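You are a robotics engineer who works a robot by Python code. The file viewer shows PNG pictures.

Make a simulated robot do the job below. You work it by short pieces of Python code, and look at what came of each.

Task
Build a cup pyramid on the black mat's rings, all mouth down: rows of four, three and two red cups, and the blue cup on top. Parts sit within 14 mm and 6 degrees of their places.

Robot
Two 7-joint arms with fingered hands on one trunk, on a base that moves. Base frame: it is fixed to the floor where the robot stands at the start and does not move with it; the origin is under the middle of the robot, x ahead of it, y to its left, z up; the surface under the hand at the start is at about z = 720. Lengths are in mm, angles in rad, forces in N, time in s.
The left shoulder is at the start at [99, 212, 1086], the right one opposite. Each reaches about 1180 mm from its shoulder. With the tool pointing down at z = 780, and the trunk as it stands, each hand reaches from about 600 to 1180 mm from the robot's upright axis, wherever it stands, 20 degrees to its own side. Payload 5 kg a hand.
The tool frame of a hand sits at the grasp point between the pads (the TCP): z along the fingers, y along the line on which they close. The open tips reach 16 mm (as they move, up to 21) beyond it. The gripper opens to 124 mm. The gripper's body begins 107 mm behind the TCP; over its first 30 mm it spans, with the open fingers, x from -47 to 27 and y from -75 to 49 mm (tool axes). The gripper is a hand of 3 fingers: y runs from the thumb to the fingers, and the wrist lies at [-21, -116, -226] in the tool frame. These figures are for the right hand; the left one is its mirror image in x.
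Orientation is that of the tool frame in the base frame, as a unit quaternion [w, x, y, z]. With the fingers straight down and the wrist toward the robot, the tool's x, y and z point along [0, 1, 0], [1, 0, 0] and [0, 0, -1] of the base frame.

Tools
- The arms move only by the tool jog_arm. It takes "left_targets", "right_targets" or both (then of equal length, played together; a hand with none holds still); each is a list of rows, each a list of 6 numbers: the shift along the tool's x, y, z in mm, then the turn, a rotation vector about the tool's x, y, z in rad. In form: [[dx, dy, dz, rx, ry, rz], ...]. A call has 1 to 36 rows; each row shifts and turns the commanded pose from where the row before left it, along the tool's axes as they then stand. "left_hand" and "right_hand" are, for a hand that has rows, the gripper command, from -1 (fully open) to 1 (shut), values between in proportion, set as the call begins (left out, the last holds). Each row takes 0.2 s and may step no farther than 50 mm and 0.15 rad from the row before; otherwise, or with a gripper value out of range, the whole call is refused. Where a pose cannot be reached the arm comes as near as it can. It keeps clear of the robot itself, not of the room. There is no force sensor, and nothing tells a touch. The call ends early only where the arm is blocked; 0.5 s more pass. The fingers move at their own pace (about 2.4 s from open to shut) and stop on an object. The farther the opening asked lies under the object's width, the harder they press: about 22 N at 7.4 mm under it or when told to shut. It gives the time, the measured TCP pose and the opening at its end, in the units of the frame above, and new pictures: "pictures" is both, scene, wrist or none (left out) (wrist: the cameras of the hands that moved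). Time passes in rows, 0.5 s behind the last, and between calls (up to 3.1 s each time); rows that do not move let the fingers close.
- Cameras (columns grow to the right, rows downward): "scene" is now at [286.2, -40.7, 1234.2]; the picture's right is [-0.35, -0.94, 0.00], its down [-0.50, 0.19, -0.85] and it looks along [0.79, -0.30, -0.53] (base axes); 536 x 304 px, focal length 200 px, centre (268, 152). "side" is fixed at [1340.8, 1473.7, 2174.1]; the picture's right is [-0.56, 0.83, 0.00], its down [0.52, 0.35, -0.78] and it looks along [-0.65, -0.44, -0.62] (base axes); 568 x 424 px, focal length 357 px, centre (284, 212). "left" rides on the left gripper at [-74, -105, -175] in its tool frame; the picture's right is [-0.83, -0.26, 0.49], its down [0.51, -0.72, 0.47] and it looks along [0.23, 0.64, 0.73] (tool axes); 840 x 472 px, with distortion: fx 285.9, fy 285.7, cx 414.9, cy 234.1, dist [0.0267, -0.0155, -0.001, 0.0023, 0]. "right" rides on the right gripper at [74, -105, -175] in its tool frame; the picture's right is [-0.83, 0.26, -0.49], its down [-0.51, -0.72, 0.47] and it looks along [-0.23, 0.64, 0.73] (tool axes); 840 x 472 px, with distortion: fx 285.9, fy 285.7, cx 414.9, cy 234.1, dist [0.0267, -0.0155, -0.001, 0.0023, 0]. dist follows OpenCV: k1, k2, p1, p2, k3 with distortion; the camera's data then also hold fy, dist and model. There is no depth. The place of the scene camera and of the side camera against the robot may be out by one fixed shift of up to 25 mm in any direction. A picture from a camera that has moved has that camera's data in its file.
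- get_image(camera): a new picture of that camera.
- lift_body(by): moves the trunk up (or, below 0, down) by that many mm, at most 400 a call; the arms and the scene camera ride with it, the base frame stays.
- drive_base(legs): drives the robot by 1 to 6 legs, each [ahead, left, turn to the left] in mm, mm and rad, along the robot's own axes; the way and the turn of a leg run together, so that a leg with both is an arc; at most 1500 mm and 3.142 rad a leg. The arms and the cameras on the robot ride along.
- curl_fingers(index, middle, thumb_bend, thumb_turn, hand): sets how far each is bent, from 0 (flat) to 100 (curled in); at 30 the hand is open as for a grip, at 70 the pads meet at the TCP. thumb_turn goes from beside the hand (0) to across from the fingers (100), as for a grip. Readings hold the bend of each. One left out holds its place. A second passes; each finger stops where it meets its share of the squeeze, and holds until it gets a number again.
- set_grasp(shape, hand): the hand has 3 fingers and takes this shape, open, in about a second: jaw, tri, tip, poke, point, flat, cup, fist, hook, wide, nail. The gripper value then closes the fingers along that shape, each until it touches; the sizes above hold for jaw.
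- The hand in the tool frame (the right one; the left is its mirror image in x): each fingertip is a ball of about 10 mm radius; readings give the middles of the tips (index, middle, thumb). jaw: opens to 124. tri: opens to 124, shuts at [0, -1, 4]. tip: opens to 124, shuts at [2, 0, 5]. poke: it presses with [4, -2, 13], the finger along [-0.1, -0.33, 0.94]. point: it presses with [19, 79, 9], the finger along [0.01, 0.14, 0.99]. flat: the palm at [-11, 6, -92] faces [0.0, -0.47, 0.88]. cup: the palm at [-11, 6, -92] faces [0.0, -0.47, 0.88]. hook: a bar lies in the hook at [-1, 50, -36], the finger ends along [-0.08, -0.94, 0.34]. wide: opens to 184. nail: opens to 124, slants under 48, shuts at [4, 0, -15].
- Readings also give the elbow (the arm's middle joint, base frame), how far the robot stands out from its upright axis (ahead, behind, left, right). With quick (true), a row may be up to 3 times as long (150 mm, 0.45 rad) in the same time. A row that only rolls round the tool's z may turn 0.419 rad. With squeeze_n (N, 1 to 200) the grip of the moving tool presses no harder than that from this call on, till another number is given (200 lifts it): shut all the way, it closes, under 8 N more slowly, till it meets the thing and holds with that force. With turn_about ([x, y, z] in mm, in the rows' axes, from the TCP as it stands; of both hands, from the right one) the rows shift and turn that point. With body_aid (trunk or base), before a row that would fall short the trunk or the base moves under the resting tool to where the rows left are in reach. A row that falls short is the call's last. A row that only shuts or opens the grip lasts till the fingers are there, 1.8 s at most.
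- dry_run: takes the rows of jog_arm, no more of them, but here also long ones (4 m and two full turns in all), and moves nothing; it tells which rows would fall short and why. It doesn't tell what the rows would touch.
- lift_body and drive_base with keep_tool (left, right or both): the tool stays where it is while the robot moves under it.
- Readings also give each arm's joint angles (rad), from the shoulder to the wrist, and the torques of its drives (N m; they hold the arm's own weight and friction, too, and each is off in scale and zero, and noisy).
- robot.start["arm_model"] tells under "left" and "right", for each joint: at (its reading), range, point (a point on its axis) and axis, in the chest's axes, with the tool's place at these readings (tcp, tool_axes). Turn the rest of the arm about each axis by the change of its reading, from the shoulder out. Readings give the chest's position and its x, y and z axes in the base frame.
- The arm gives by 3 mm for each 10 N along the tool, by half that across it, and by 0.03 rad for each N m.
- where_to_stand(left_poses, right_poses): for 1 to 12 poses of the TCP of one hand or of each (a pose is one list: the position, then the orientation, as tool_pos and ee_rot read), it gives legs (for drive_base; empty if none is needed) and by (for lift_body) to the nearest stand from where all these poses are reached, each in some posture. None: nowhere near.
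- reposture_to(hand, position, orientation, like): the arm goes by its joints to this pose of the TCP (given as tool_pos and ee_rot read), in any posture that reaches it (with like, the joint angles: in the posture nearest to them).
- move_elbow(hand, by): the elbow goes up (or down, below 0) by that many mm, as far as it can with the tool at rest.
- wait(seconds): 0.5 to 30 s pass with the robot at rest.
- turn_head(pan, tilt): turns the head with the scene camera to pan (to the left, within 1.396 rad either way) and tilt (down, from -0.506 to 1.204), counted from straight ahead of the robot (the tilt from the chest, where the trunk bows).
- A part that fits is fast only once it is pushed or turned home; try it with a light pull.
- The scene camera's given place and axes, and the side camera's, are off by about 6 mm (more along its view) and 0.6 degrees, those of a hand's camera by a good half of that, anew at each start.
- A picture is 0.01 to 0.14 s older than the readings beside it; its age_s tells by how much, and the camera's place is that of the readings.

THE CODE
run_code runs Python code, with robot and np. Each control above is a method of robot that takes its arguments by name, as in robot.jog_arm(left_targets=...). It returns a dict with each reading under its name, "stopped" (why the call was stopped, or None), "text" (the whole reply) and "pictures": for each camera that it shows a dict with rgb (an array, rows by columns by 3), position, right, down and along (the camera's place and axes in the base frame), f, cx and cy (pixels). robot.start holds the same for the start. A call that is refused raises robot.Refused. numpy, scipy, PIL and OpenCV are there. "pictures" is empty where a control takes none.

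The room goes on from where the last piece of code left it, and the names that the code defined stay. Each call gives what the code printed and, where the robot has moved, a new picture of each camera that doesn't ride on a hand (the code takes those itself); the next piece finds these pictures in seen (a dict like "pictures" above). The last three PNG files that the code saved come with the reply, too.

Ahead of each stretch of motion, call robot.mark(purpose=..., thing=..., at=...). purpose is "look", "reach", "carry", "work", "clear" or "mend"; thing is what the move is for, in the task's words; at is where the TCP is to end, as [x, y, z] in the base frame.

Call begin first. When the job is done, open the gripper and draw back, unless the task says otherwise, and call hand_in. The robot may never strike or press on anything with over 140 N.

Request:
begin()

```text
The code runs in /workdir/runs/start0.
time: 0.0
left_tool_pos: [787.8, 152.3, 1041.5]
left_ee_rot: [0.0, 0.707, 0.707, 0.0]
left_width: 123.8
left_shape: jaw
left_bend: [30.0, 30.0, 30.0, 97.0]
left_fingertips: [[-9.0, 71.7, 3.7], [15.6, 71.5, 4.5], [-0.2, -72.5, 1.5]]
left_joint angles: [1.782, 0.485, -0.548, 1.878, 0.724, -2.011, 0.695]
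left_joint torques: [37.16, 3.28, 13.32, 8.68, -1.72, 0.88, 0.08]
left_elbow: [503.6, 418.2, 935.9]
right_tool_pos: [590.1, -487.3, 1089.9]
right_ee_rot: [0.0, 0.707, 0.707, 0.0]
right_width: 123.6
right_shape: jaw
right_bend: [30.0, 30.0, 30.0, 97.0]
right_fingertips: [[8.4, 71.0, 4.2], [-16.8, 72.6, 5.2], [0.1, -72.3, 1.6]]
right_joint angles: [0.646, 1.573, 0.532, 2.077, 1.524, -1.485, 0.508]
right_joint torques: [22.66, 36.73, 15.81, -7.23, -1.16, 1.05, 0.07]
right_elbow: [128.7, -690.2, 1103.6]
trunk travel left (down, up): [-275.0, 288.0]
robot x, y, heading: [-4.0, -0.4, -0.001]
stands out: [883.0, 297.0, 510.0, 768.0]
chest position: [83.1, -0.8, 1098.7]
chest axes: [[0.8074, 0.0, -0.59], [0.0, 1.0, 0.0], [0.59, 0.0, 0.8074]]
head pan, tilt: [-0.36, 0.56]
at 0 s; pictures: scene, side
```

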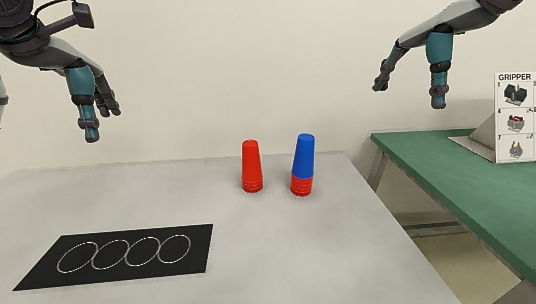

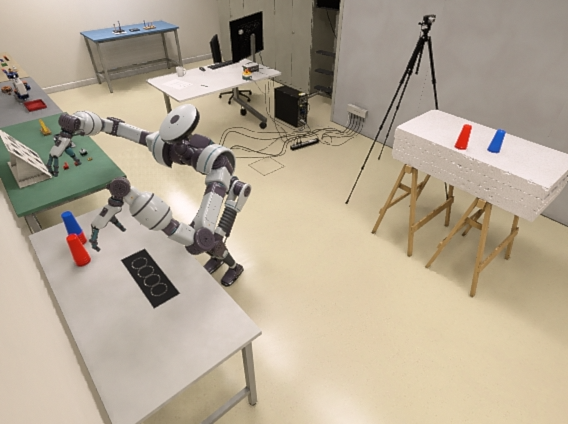

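```python
from PIL import Image
import cv2, json
s=robot.start
print(s.keys())
for k,v in s['pictures'].items():
    print(k,{a:(b if a!='rgb' else b.shape) for a,b in v.items()})
print(json.dumps(s['arm_model'],default=str))
def save(p,name,box=None,k=3):
    im=Image.fromarray(p['rgb'] if isinstance(p,dict) else p)
    if box: im=im.crop(box)
    im=im.resize((int(im.width*k),int(im.height*k)),Image.BICUBIC); im.save(name)
save(s['pictures']['scene'],'a.png',(220,120,340,210),10)
save(s['pictures']['scene'],'b.png',(0,200,240,304),6)
save(s['pictures']['side'],'c.png',None,3)
```

```text
dict_keys(['stopped', 'text', 'time', 'left_tool_pos', 'left_ee_rot', 'left_width', 'left_shape', 'left_bend', 'left_fingertips', 'left_joint angles', 'left_joint torques', 'left_elbow', 'right_tool_pos', 'right_ee_rot', 'right_width', 'right_shape', 'right_bend', 'right_fingertips', 'right_joint angles', 'right_joint torques', 'right_elbow', 'trunk travel left (down, up)', 'robot x, y, heading', 'stands out', 'chest position', 'chest axes', 'head pan, tilt', 'pictures', 'arm_model'])
scene {'position': array([ 286.2,  -40.7, 1234.2]), 'right': array([-0.3514, -0.9362,  0.    ]), 'down': array([-0.4974,  0.1867, -0.8472]), 'along': array([ 0.7932, -0.2977, -0.5312]), 'f': 200.2, 'cx': 268.0, 'cy': 152.0, 'age_s': 0.038, 'rgb': (304, 536, 3)}
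right {'position': array([ 486.8, -411.9, 1265. ]), 'right': array([ 0.2612, -0.8298,  0.4931]), 'down': array([-0.7229, -0.5068, -0.4699]), 'along': array([ 0.6398, -0.2337, -0.7321]), 'f': 285.9, 'cx': 414.9, 'cy': 234.1, 'fy': 285.7, 'dist': array([ 0.0267, -0.0155, -0.001 ,  0.0023,  0.    ]), 'model': 'radial', 'age_s': 0.046, 'rgb': (472, 840, 3)}
left {'position': array([ 682.1,   76.9, 1216.7]), 'right': array([-0.2616, -0.8299, -0.4927]), 'down': array([-0.7218,  0.5072, -0.4709]), 'along': array([ 0.6407,  0.2324, -0.7318]), 'f': 285.9, 'cx': 414.9, 'cy': 234.1, 'fy': 285.7, 'dist': array([ 0.0267, -0.0155, -0.001 ,  0.0023,  0.    ]), 'model': 'radial', 'age_s': 0.042, 'rgb': (472, 840, 3)}
side {'position': array([1340.8, 1473.7, 2174.1]), 'right': array([-0.5625,  0.8268,  0.    ]), 'down': array([ 0.5164,  0.3513, -0.781 ]), 'along': array([-0.6457, -0.4393, -0.6245]), 'f': 357.2, 'cx': 284.0, 'cy': 212.0, 'age_s': 0.043, 'rgb': (424, 568, 3)}
{"left": {"at": [1.78181, 0.48485, -0.54751, 1.87763, 0.72484, -2.0101, 0.69516], "range": [[-1.15192, 2.96706], [-0.40143, 2.56563], [-2.56563, 2.56563], [0.03491, 2.51327], [-2.86234, 2.86234], [-2.00713, 2.00713], [-3.00197, 3.00197]], "point": [[20.0, 127.9, 0.0], [20.0, 211.7, 0.0], [144.1, 278.6, 26.6], [435.9, 418.2, 120.5], [437.1, 347.2, 247.8], [375.4, 173.1, 484.6], [428.0, 173.1, 468.6]], "axis": [[0.0, -1.0, 0.0], [-0.2095, 0.0, 0.9778], [-0.8651, -0.4661, -0.1853], [0.4982, -0.7554, -0.4256], [0.2056, 0.5798, -0.7884], [-0.1856, -0.7679, -0.6131], [-0.9571, -0.0001, 0.2897]], "slides": [false, false, false, false, false, false, false], "tcp": [601.9, 151.8, 370.8], "tool_axes": [[-0.0001, 1.0, 0.0], [0.8074, 0.0001, 0.59], [0.59, 0.0, -0.8074]]}, "right": {"at": [0.64577, 1.57202, 0.53285, 2.07659, 1.52367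, -1.4844, 0.50876], "range": [[-1.15192, 2.96706], [-0.40143, 2.56563], [-2.56563, 2.56563], [0.03491, 2.51327], [-2.86234, 2.86234], [-2.00713, 2.00713], [-3.00197, 3.00197]], "point": [[20.0, -128.0, 0.0], [20.0, -211.7, 0.0], [19.9, -355.3, 0.1], [33.4, -690.1, 33.6], [87.3, -653.0, 163.9], [187.8, -507.3, 406.5], [240.4, -507.3, 390.6]], "axis": [[0.0, -1.0, 0.0], [-0.7986, 0.0, -0.6019], [-0.0007, -1.0, 0.001], [-0.9241, 0.001, 0.3822], [0.3347, 0.485, 0.8079], [0.1408, -0.8735, 0.4661], [0.9571, -0.0002, -0.2896]], "slides": [false, false, false, false, false, false, false], "tcp": [414.4, -486.0, 292.8], "tool_axes": [[0.0003, 1.0, 0.0001], [0.8073, -0.0003, 0.5901], [0.5901, -0.0001, -0.8073]]}}
at 0 s; pictures: a.png, b.png, c.png
```

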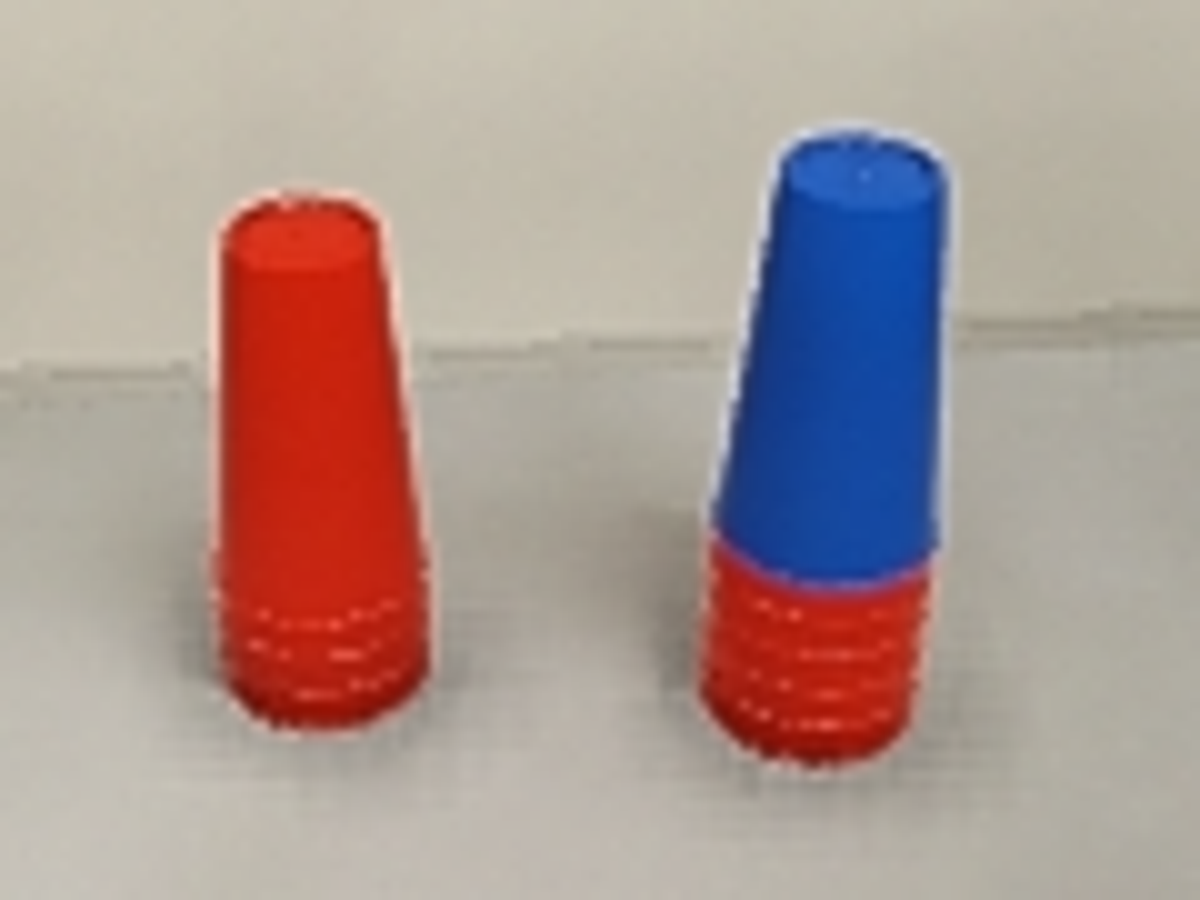

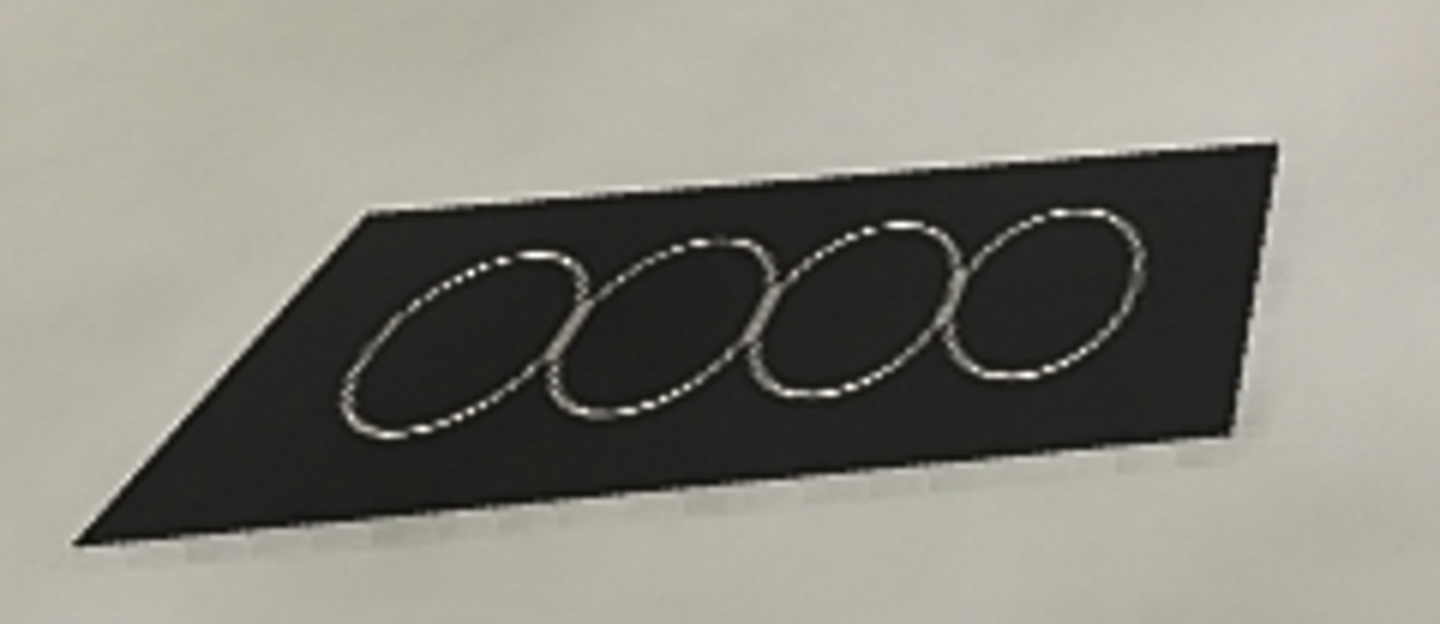

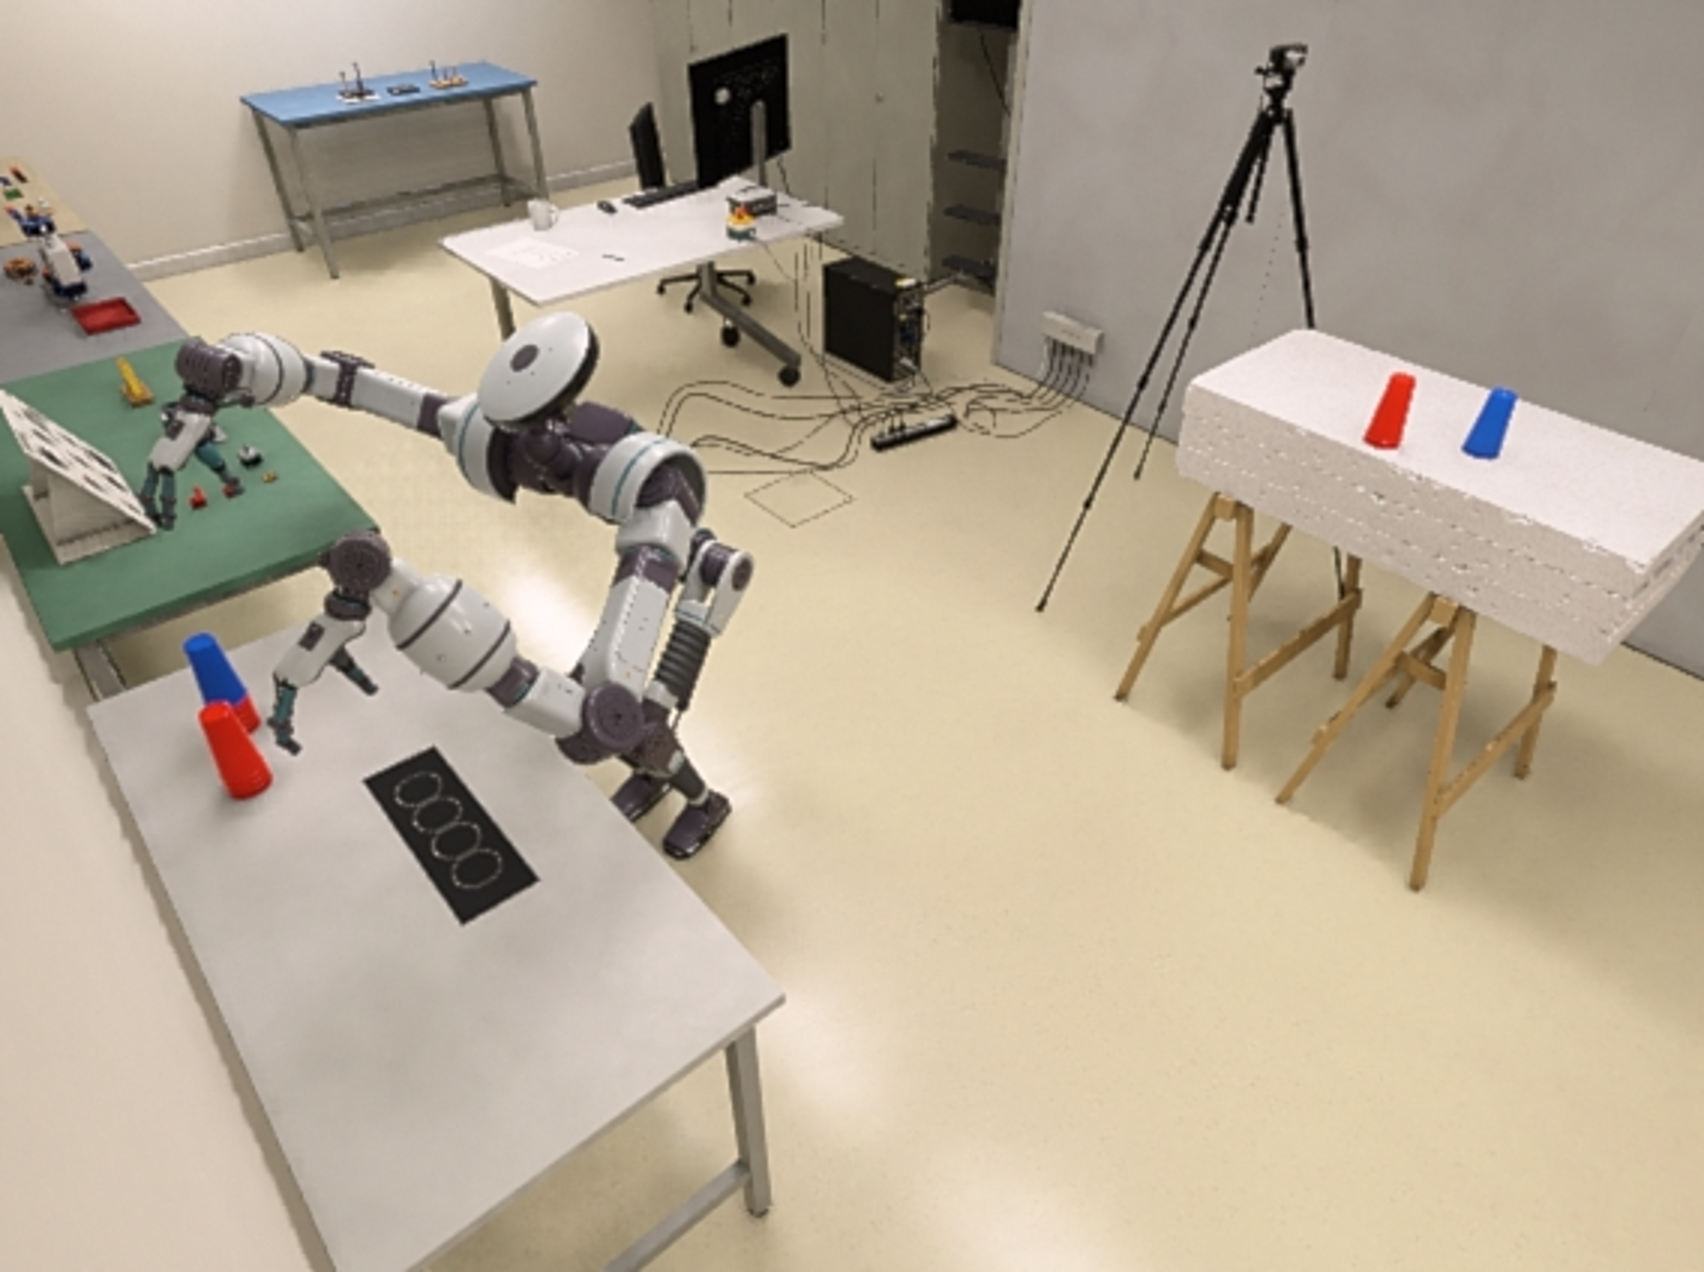

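```python
save(s['pictures']['left'],'a.png',None,2)
save(s['pictures']['right'],'b.png',None,2)
save(s['pictures']['side'],'c.png',(40,190,200,320),8)
```

```text
at 0 s; pictures: a.png, b.png, c.png
```

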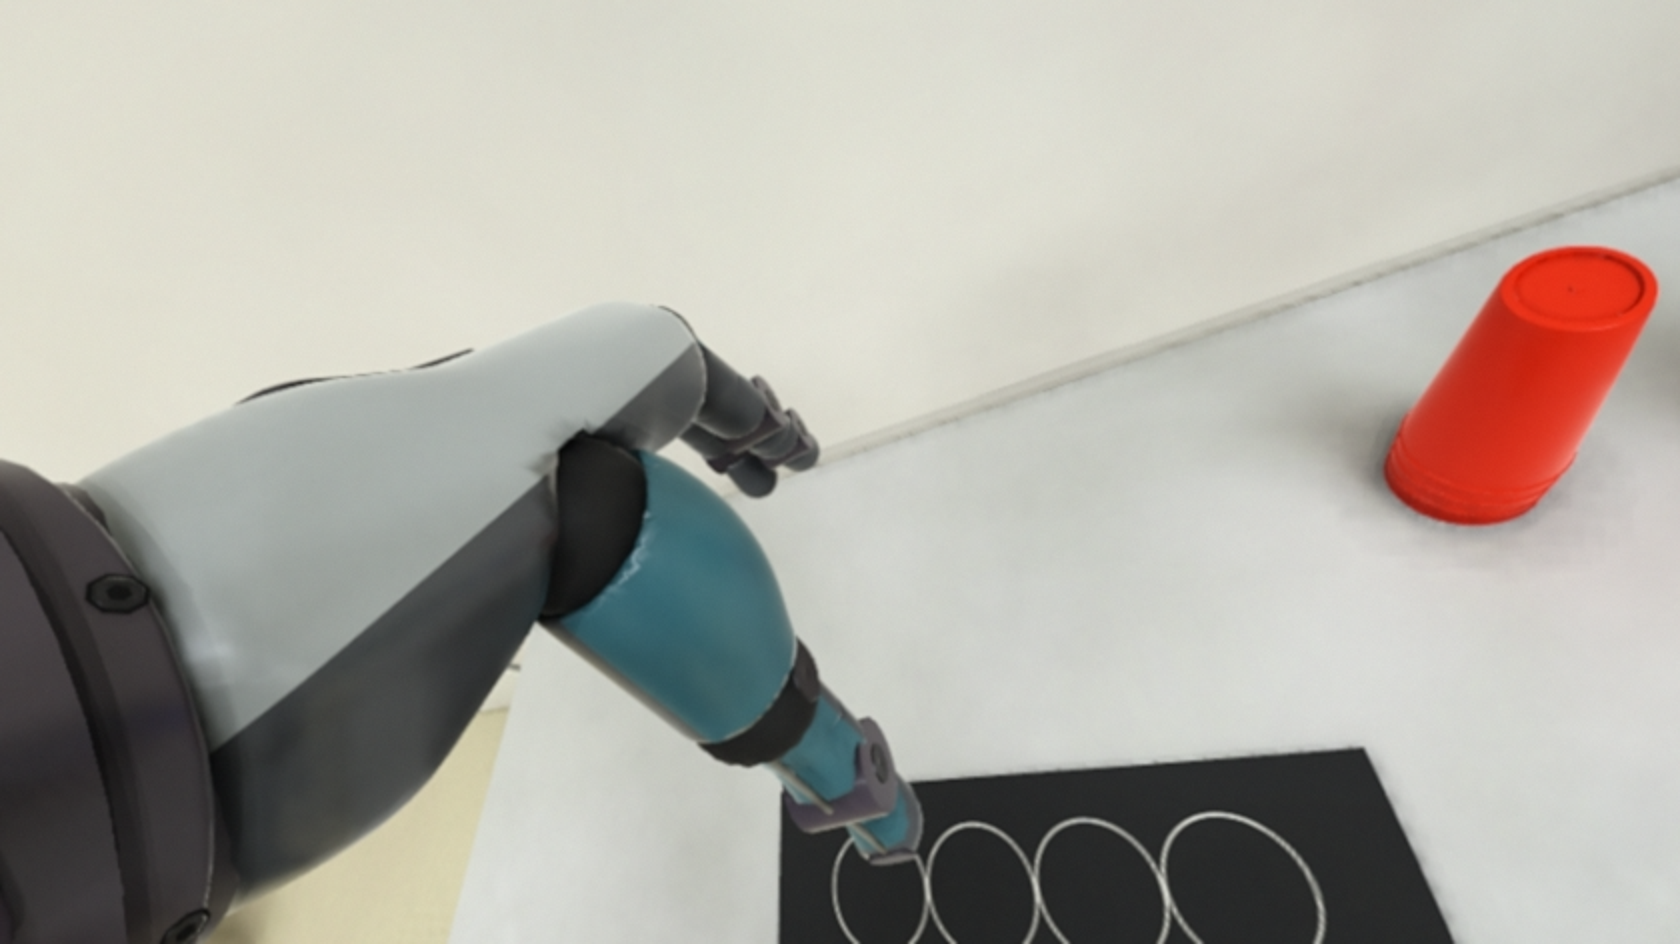

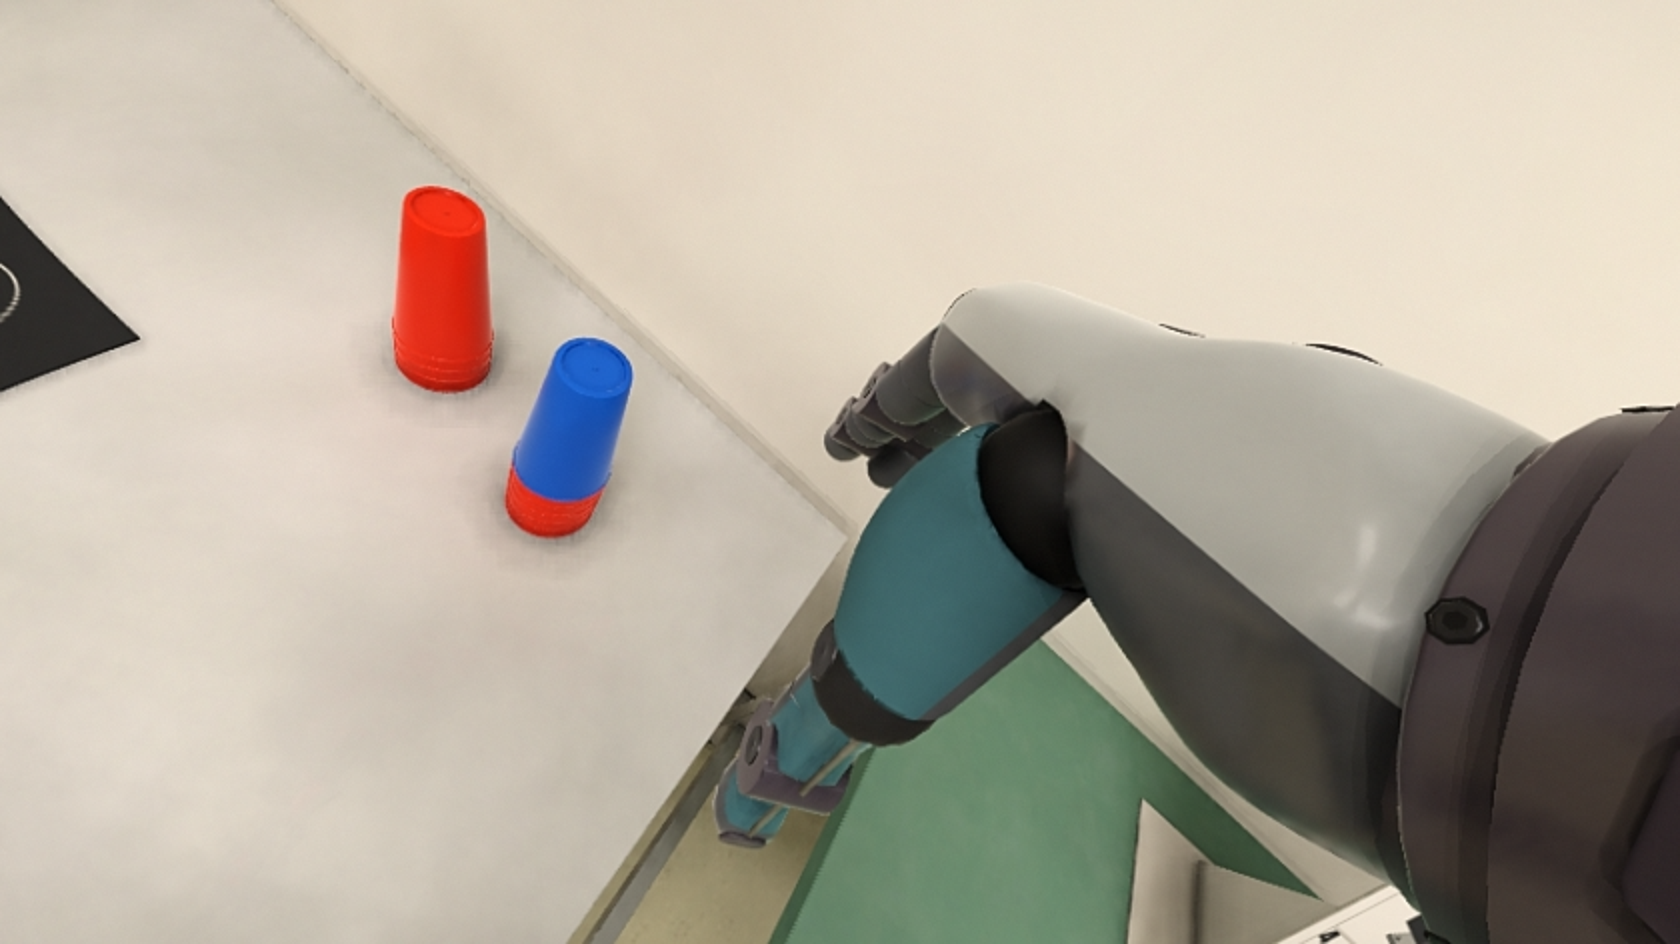

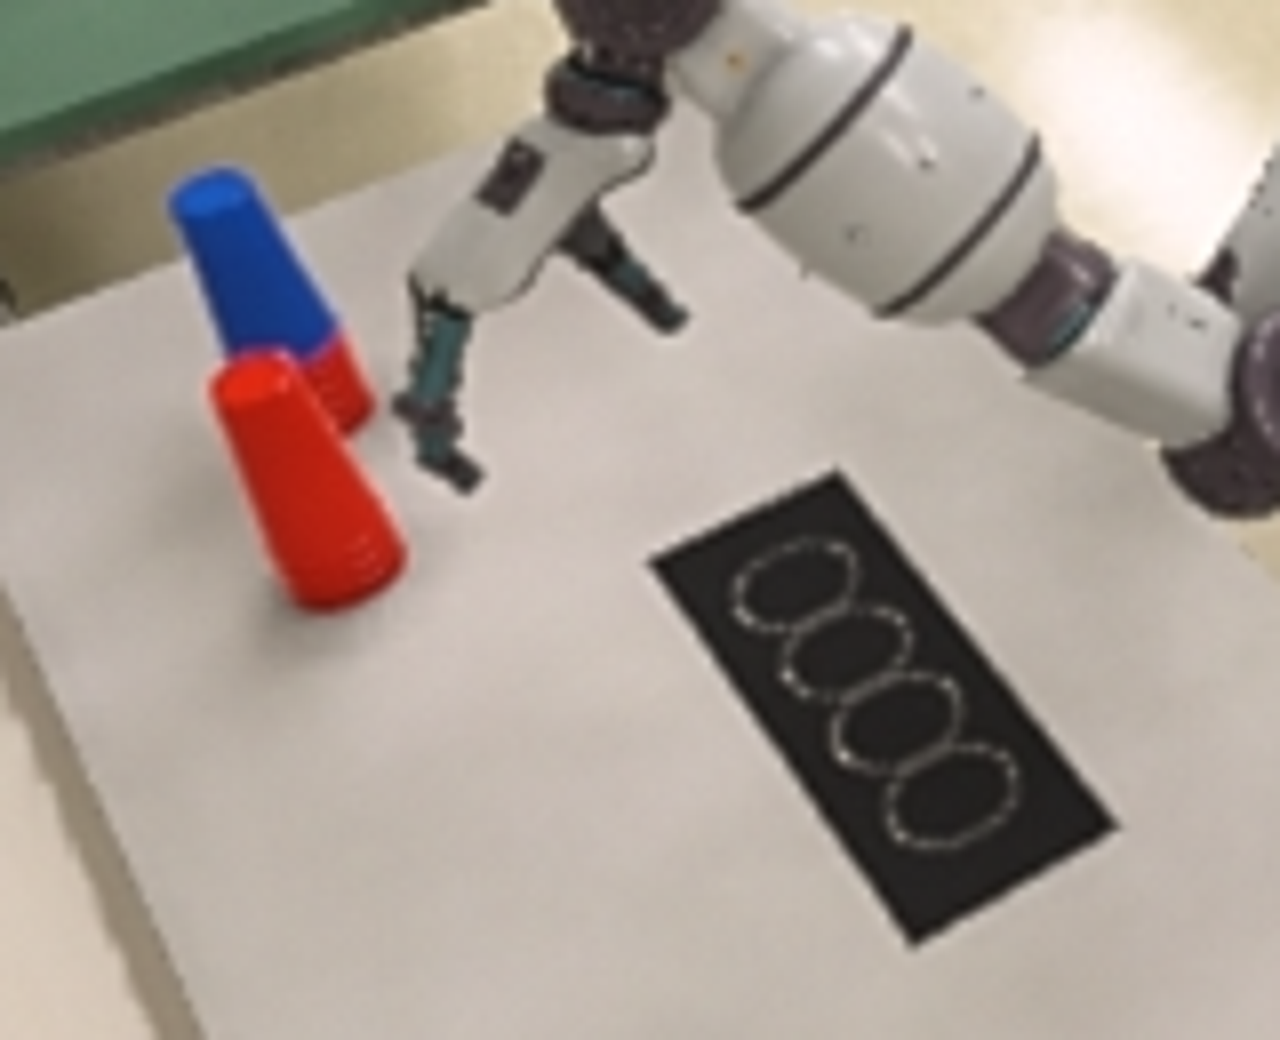

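```python
from scipy.spatial.transform import Rotation as Rot
from scipy.optimize import least_squares
def camK(p):
    return np.array([[p['f'],0,p['cx']],[0,p.get('fy',p['f']),p['cy']],[0,0,1.]]), np.array(p.get('dist',np.zeros(5)),float)
def camR(p):
    M=np.array([p['right'],p['down'],p['along']],float)
    u,_,vt=np.linalg.svd(M); return u@vt
def proj(p,X):
    X=np.atleast_2d(np.array(X,float)); K,d=camK(p)
    c=(X-p['position'])@camR(p).T
    x=c[:,0]/c[:,2]; y=c[:,1]/c[:,2]; r2=x*x+y*y
    rad=1+d[0]*r2+d[1]*r2**2+d[4]*r2**3
    xd=x*rad+2*d[2]*x*y+d[3]*(r2+2*x*x); yd=y*rad+d[2]*(r2+2*y*y)+2*d[3]*x*y
    return np.c_[K[0,0]*xd+K[0,2],K[1,1]*yd+K[1,2]]
def ray(p,uv):
    K,d=camK(p); uv=np.atleast_2d(np.array(uv,float))
    n=cv2.undistortPointsIter(uv.reshape(-1,1,2),K,d,None,None,(cv2.TERM_CRITERIA_COUNT|cv2.TERM_CRITERIA_EPS,50,1e-9)).reshape(-1,2)
    v=np.c_[n,np.ones(len(n))]@camR(p); return v/np.linalg.norm(v,axis=1)[:,None]
def onz(p,uv,z):
    v=ray(p,uv); t=(z-p['position'][2])/v[:,2]; return p['position']+v*t[:,None]
def tri(obs):
    A=np.zeros((3,3));b=np.zeros(3)
    for p,uv in obs:
        v=ray(p,uv)[0];M=np.eye(3)-np.outer(v,v);A+=M;b+=M@p['position']
    X=np.linalg.solve(A,b); return X,[ (proj(p,X)[0]-uv).round(1) for p,uv in obs]
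P0=s['pictures']
np.set_printoptions(precision=2,suppress=True,linewidth=160)
print('red top',tri([(P0['left'],(789,144)),(P0['right'],(222.5,105.5))]))
print('red top',tri([(P0['left'],(789,144)),(P0['right'],(222.5,105.5)),(P0['scene'],(250,143.5)),(P0['side'],(71.7,237.5))]))
print('blue top',tri([(P0['right'],(296.5,184)),(P0['scene'],(306,137)),(P0['side'],(66.5,214))]))
print('mat corner',tri([(P0['left'],(682,374)),(P0['right'],(70,169.5))]))
print('mat corner',tri([(P0['left'],(682,374)),(P0['right'],(70,169.5)),(P0['scene'],(213,223.7)),(P0['side'],(121,260.3))]))
print(onz(P0['scene'],[(213,223.7),(205.5,272.5),(12.3,291),(61,235.5)],720))
print(onz(P0['side'],[(121,260.3),(144.7,248.5),(180,293.3),(154.3,308.3)],720))
print(onz(P0['scene'],[(77.5,257.5),(110.5,254.5),(142.5,251.7),(174.5,249)],720))
save(P0['right'],'a.png',(180,80,330,280),6)
save(P0['left'],'b.png',(670,110,840,280),6)
```

```text
red top (array([ 818.12, -180.41,  904.  ]), [array([-0.5, -1.7]), array([-0.9,  0.7])])
red top (array([ 823.87, -184.45,  912.72]), [array([  1.5, -14.6]), array([ 4.6, -4.1]), array([1. , 1.7]), array([3.7, 0.7])])
blue top (array([ 749.17, -341.69,  948.2 ]), [array([ 9.4, -7. ]), array([1.2, 0.5]), array([3. , 0.6])])
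mat corner (array([700.34, -22.21, 726.15]), [array([-0.2, -0.5]), array([-0.5,  0.2])])
mat corner (array([704.66, -27.02, 738.64]), [array([ 2.9, -7.2]), array([ 2.6, -5. ]), array([0.9, 0.9]), array([ 2.6, -0.1])])
[[724.58 -24.46 720.  ]
 [584.26  12.11 720.  ]
 [698.07 431.34 720.  ]
 [837.88 394.2  720.  ]]
[[705.07 -57.99 720.  ]
 [569.52 -24.8  720.  ]
 [680.31 386.1  720.  ]
 [814.48 350.91 720.  ]]
[[741.37 323.   720.  ]
 [720.47 244.06 720.  ]
 [699.32 165.46 720.  ]
 [677.32  84.88 720.  ]]
at 0 s; pictures: a.png, b.png
```

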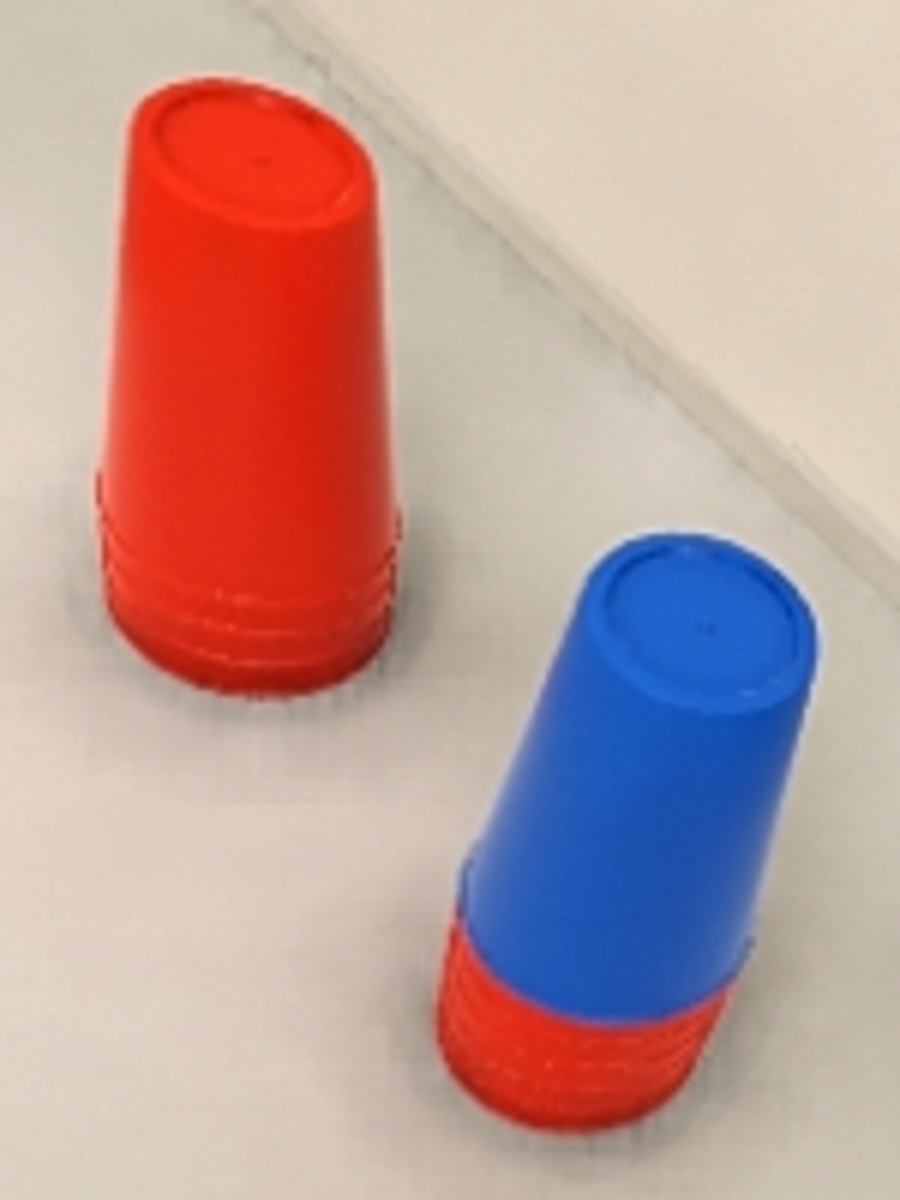

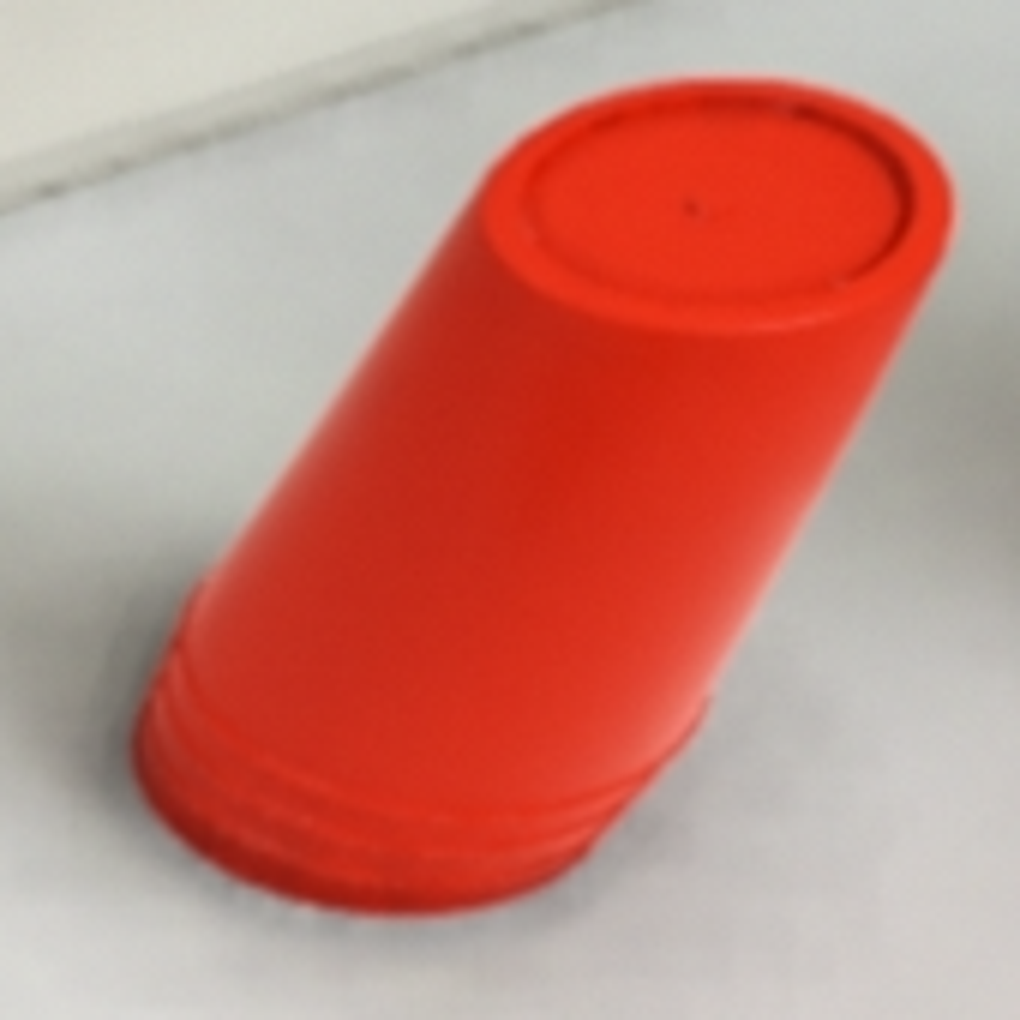

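```python
from scipy.ndimage import map_coordinates, gaussian_filter
from scipy.spatial import ConvexHull
def corr(p,c):
    # c: 6 numbers, shift (mm) and turn (rad) in the camera's own axes
    q=dict(p); R=camR(p); q['position']=np.array(p['position'])+R.T@c[:3]
    R2=Rot.from_rotvec(c[3:]).as_matrix().T@R
    q['right'],q['down'],q['along']=R2; return q
TH=np.linspace(0,2*np.pi,120,endpoint=False)
def circ(c,r,ax=None,th=TH):
    if ax is None: e1=np.array([1.,0,0]);e2=np.array([0,1.,0])
    else:
        ax=ax/np.linalg.norm(ax); e1=np.cross([0,1,0],ax); 
        if np.linalg.norm(e1)<.3: e1=np.cross([1,0,0],ax)
        e1/=np.linalg.norm(e1); e2=np.cross(ax,e1)
    return np.array(c)+r*(np.outer(np.cos(th),e1)+np.outer(np.sin(th),e2))
def hull(p,circles):
    uv=proj(p,np.vstack(circles)); h=ConvexHull(uv); return uv[h.vertices],h.equations
def hulldist(eq,pts): return (pts@eq[:,:2].T+eq[:,2]).max(1)
def chan(p,kind):
    a=p['rgb'].astype(float)
    if kind=='red': return a[...,0]-(a[...,1]+a[...,2])/2
    if kind=='blue': return a[...,2]-(a[...,0]+a[...,1])/2
    if kind=='sat': return a.max(2)-a.min(2)
    if kind=='min': return a.min(2)
    if kind=='G': return a[...,1]
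    return a@[.299,.587,.114]
def draw(p,curves,name,box=None,k=4,pts=None):
    im=p['rgb']; 
    if box is None: box=(0,0,im.shape[1],im.shape[0])
    box=[int(max(0,box[0])),int(max(0,box[1])),int(min(im.shape[1],box[2])),int(min(im.shape[0],box[3]))]
    im=np.ascontiguousarray(cv2.resize(im[box[1]:box[3],box[0]:box[2]],None,fx=k,fy=k,interpolation=cv2.INTER_CUBIC))
    off=PO(p)
    f=lambda c:(((np.array(c)-off-box[:2]+.5)*k-.5)*16).astype(np.int32)
    for c in curves: cv2.polylines(im,[f(c)],True,(0,255,0),1,cv2.LINE_AA,4)
    if pts is not None:
        for q in f(pts): cv2.circle(im,tuple(int(x) for x in q),20,(255,255,0),-1,cv2.LINE_AA,4)
    if name: Image.fromarray(im).save(name)
    return im
def PO(p): return 0.5 if 'dist' not in p else 0.0   # model coordinate minus array index
def samp(img,uv,p):
    uv=uv-PO(p); return map_coordinates(img,[uv[...,1],uv[...,0]],order=1,mode='nearest')
def contour_pts(p,seed,thr=70):
    sat=chan(p,'sat'); m=(sat>thr).astype(np.uint8)
    n,l=cv2.connectedComponents(m); mm=(l==l[int(seed[1]),int(seed[0])]).astype(np.uint8)
    c=max(cv2.findContours(mm,cv2.RETR_EXTERNAL,cv2.CHAIN_APPROX_NONE)[0],key=len)[:,0,:].astype(float)+PO(p)
    cs=np.c_[gaussian_filter(c[:,0],2,mode='wrap'),gaussian_filter(c[:,1],2,mode='wrap')]
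    t=np.roll(cs,-1,0)-np.roll(cs,1,0); t/=np.linalg.norm(t,axis=1)[:,None]; nrm=np.c_[-t[:,1],t[:,0]]
    if ((cs-cs.mean(0))*nrm).sum()<0: nrm=-nrm
    return edge_refine(p,cs,nrm,chan(p,'Y'),3)
def edge_refine(p,c,nrm,img,w=3,mind=15,sign=1):
    ds=np.arange(-w,w+.01,.25); pr=samp(img,c[:,None,:]+ds[None,:,None]*nrm[:,None,:],p)
    g=sign*(pr[:,4:]-pr[:,:-4]); dm=ds[2:-2]; out=[]
    for i in range(len(c)):
        j=g[i].argmax()
        if g[i,j]<mind or j==0 or j==len(dm)-1: continue
        wgt=np.clip(g[i]-.5*g[i,j],0,None)*(abs(dm-dm[j])<1.3)
        out.append(c[i]+nrm[i]*(wgt@dm/wgt.sum()))
    return np.array(out).reshape(-1,2)
sil={}
sil['A','left']=contour_pts(P0['left'],(765,195))
sil['A','right']=contour_pts(P0['right'],(222,140))
sil['B','right']=contour_pts(P0['right'],(288,215))
sil['A','scene']=contour_pts(P0['scene'],(251,165))
sil['B','scene']=contour_pts(P0['scene'],(304,160))
draw(P0['right'],[],'a.png',(180,80,330,280),6,np.vstack([sil['A','right'],sil['B','right']]))
draw(P0['left'],[],'b.png',(670,110,840,280),6,sil['A','left'])
```

```text
at 0 s; pictures: a.png, b.png
```

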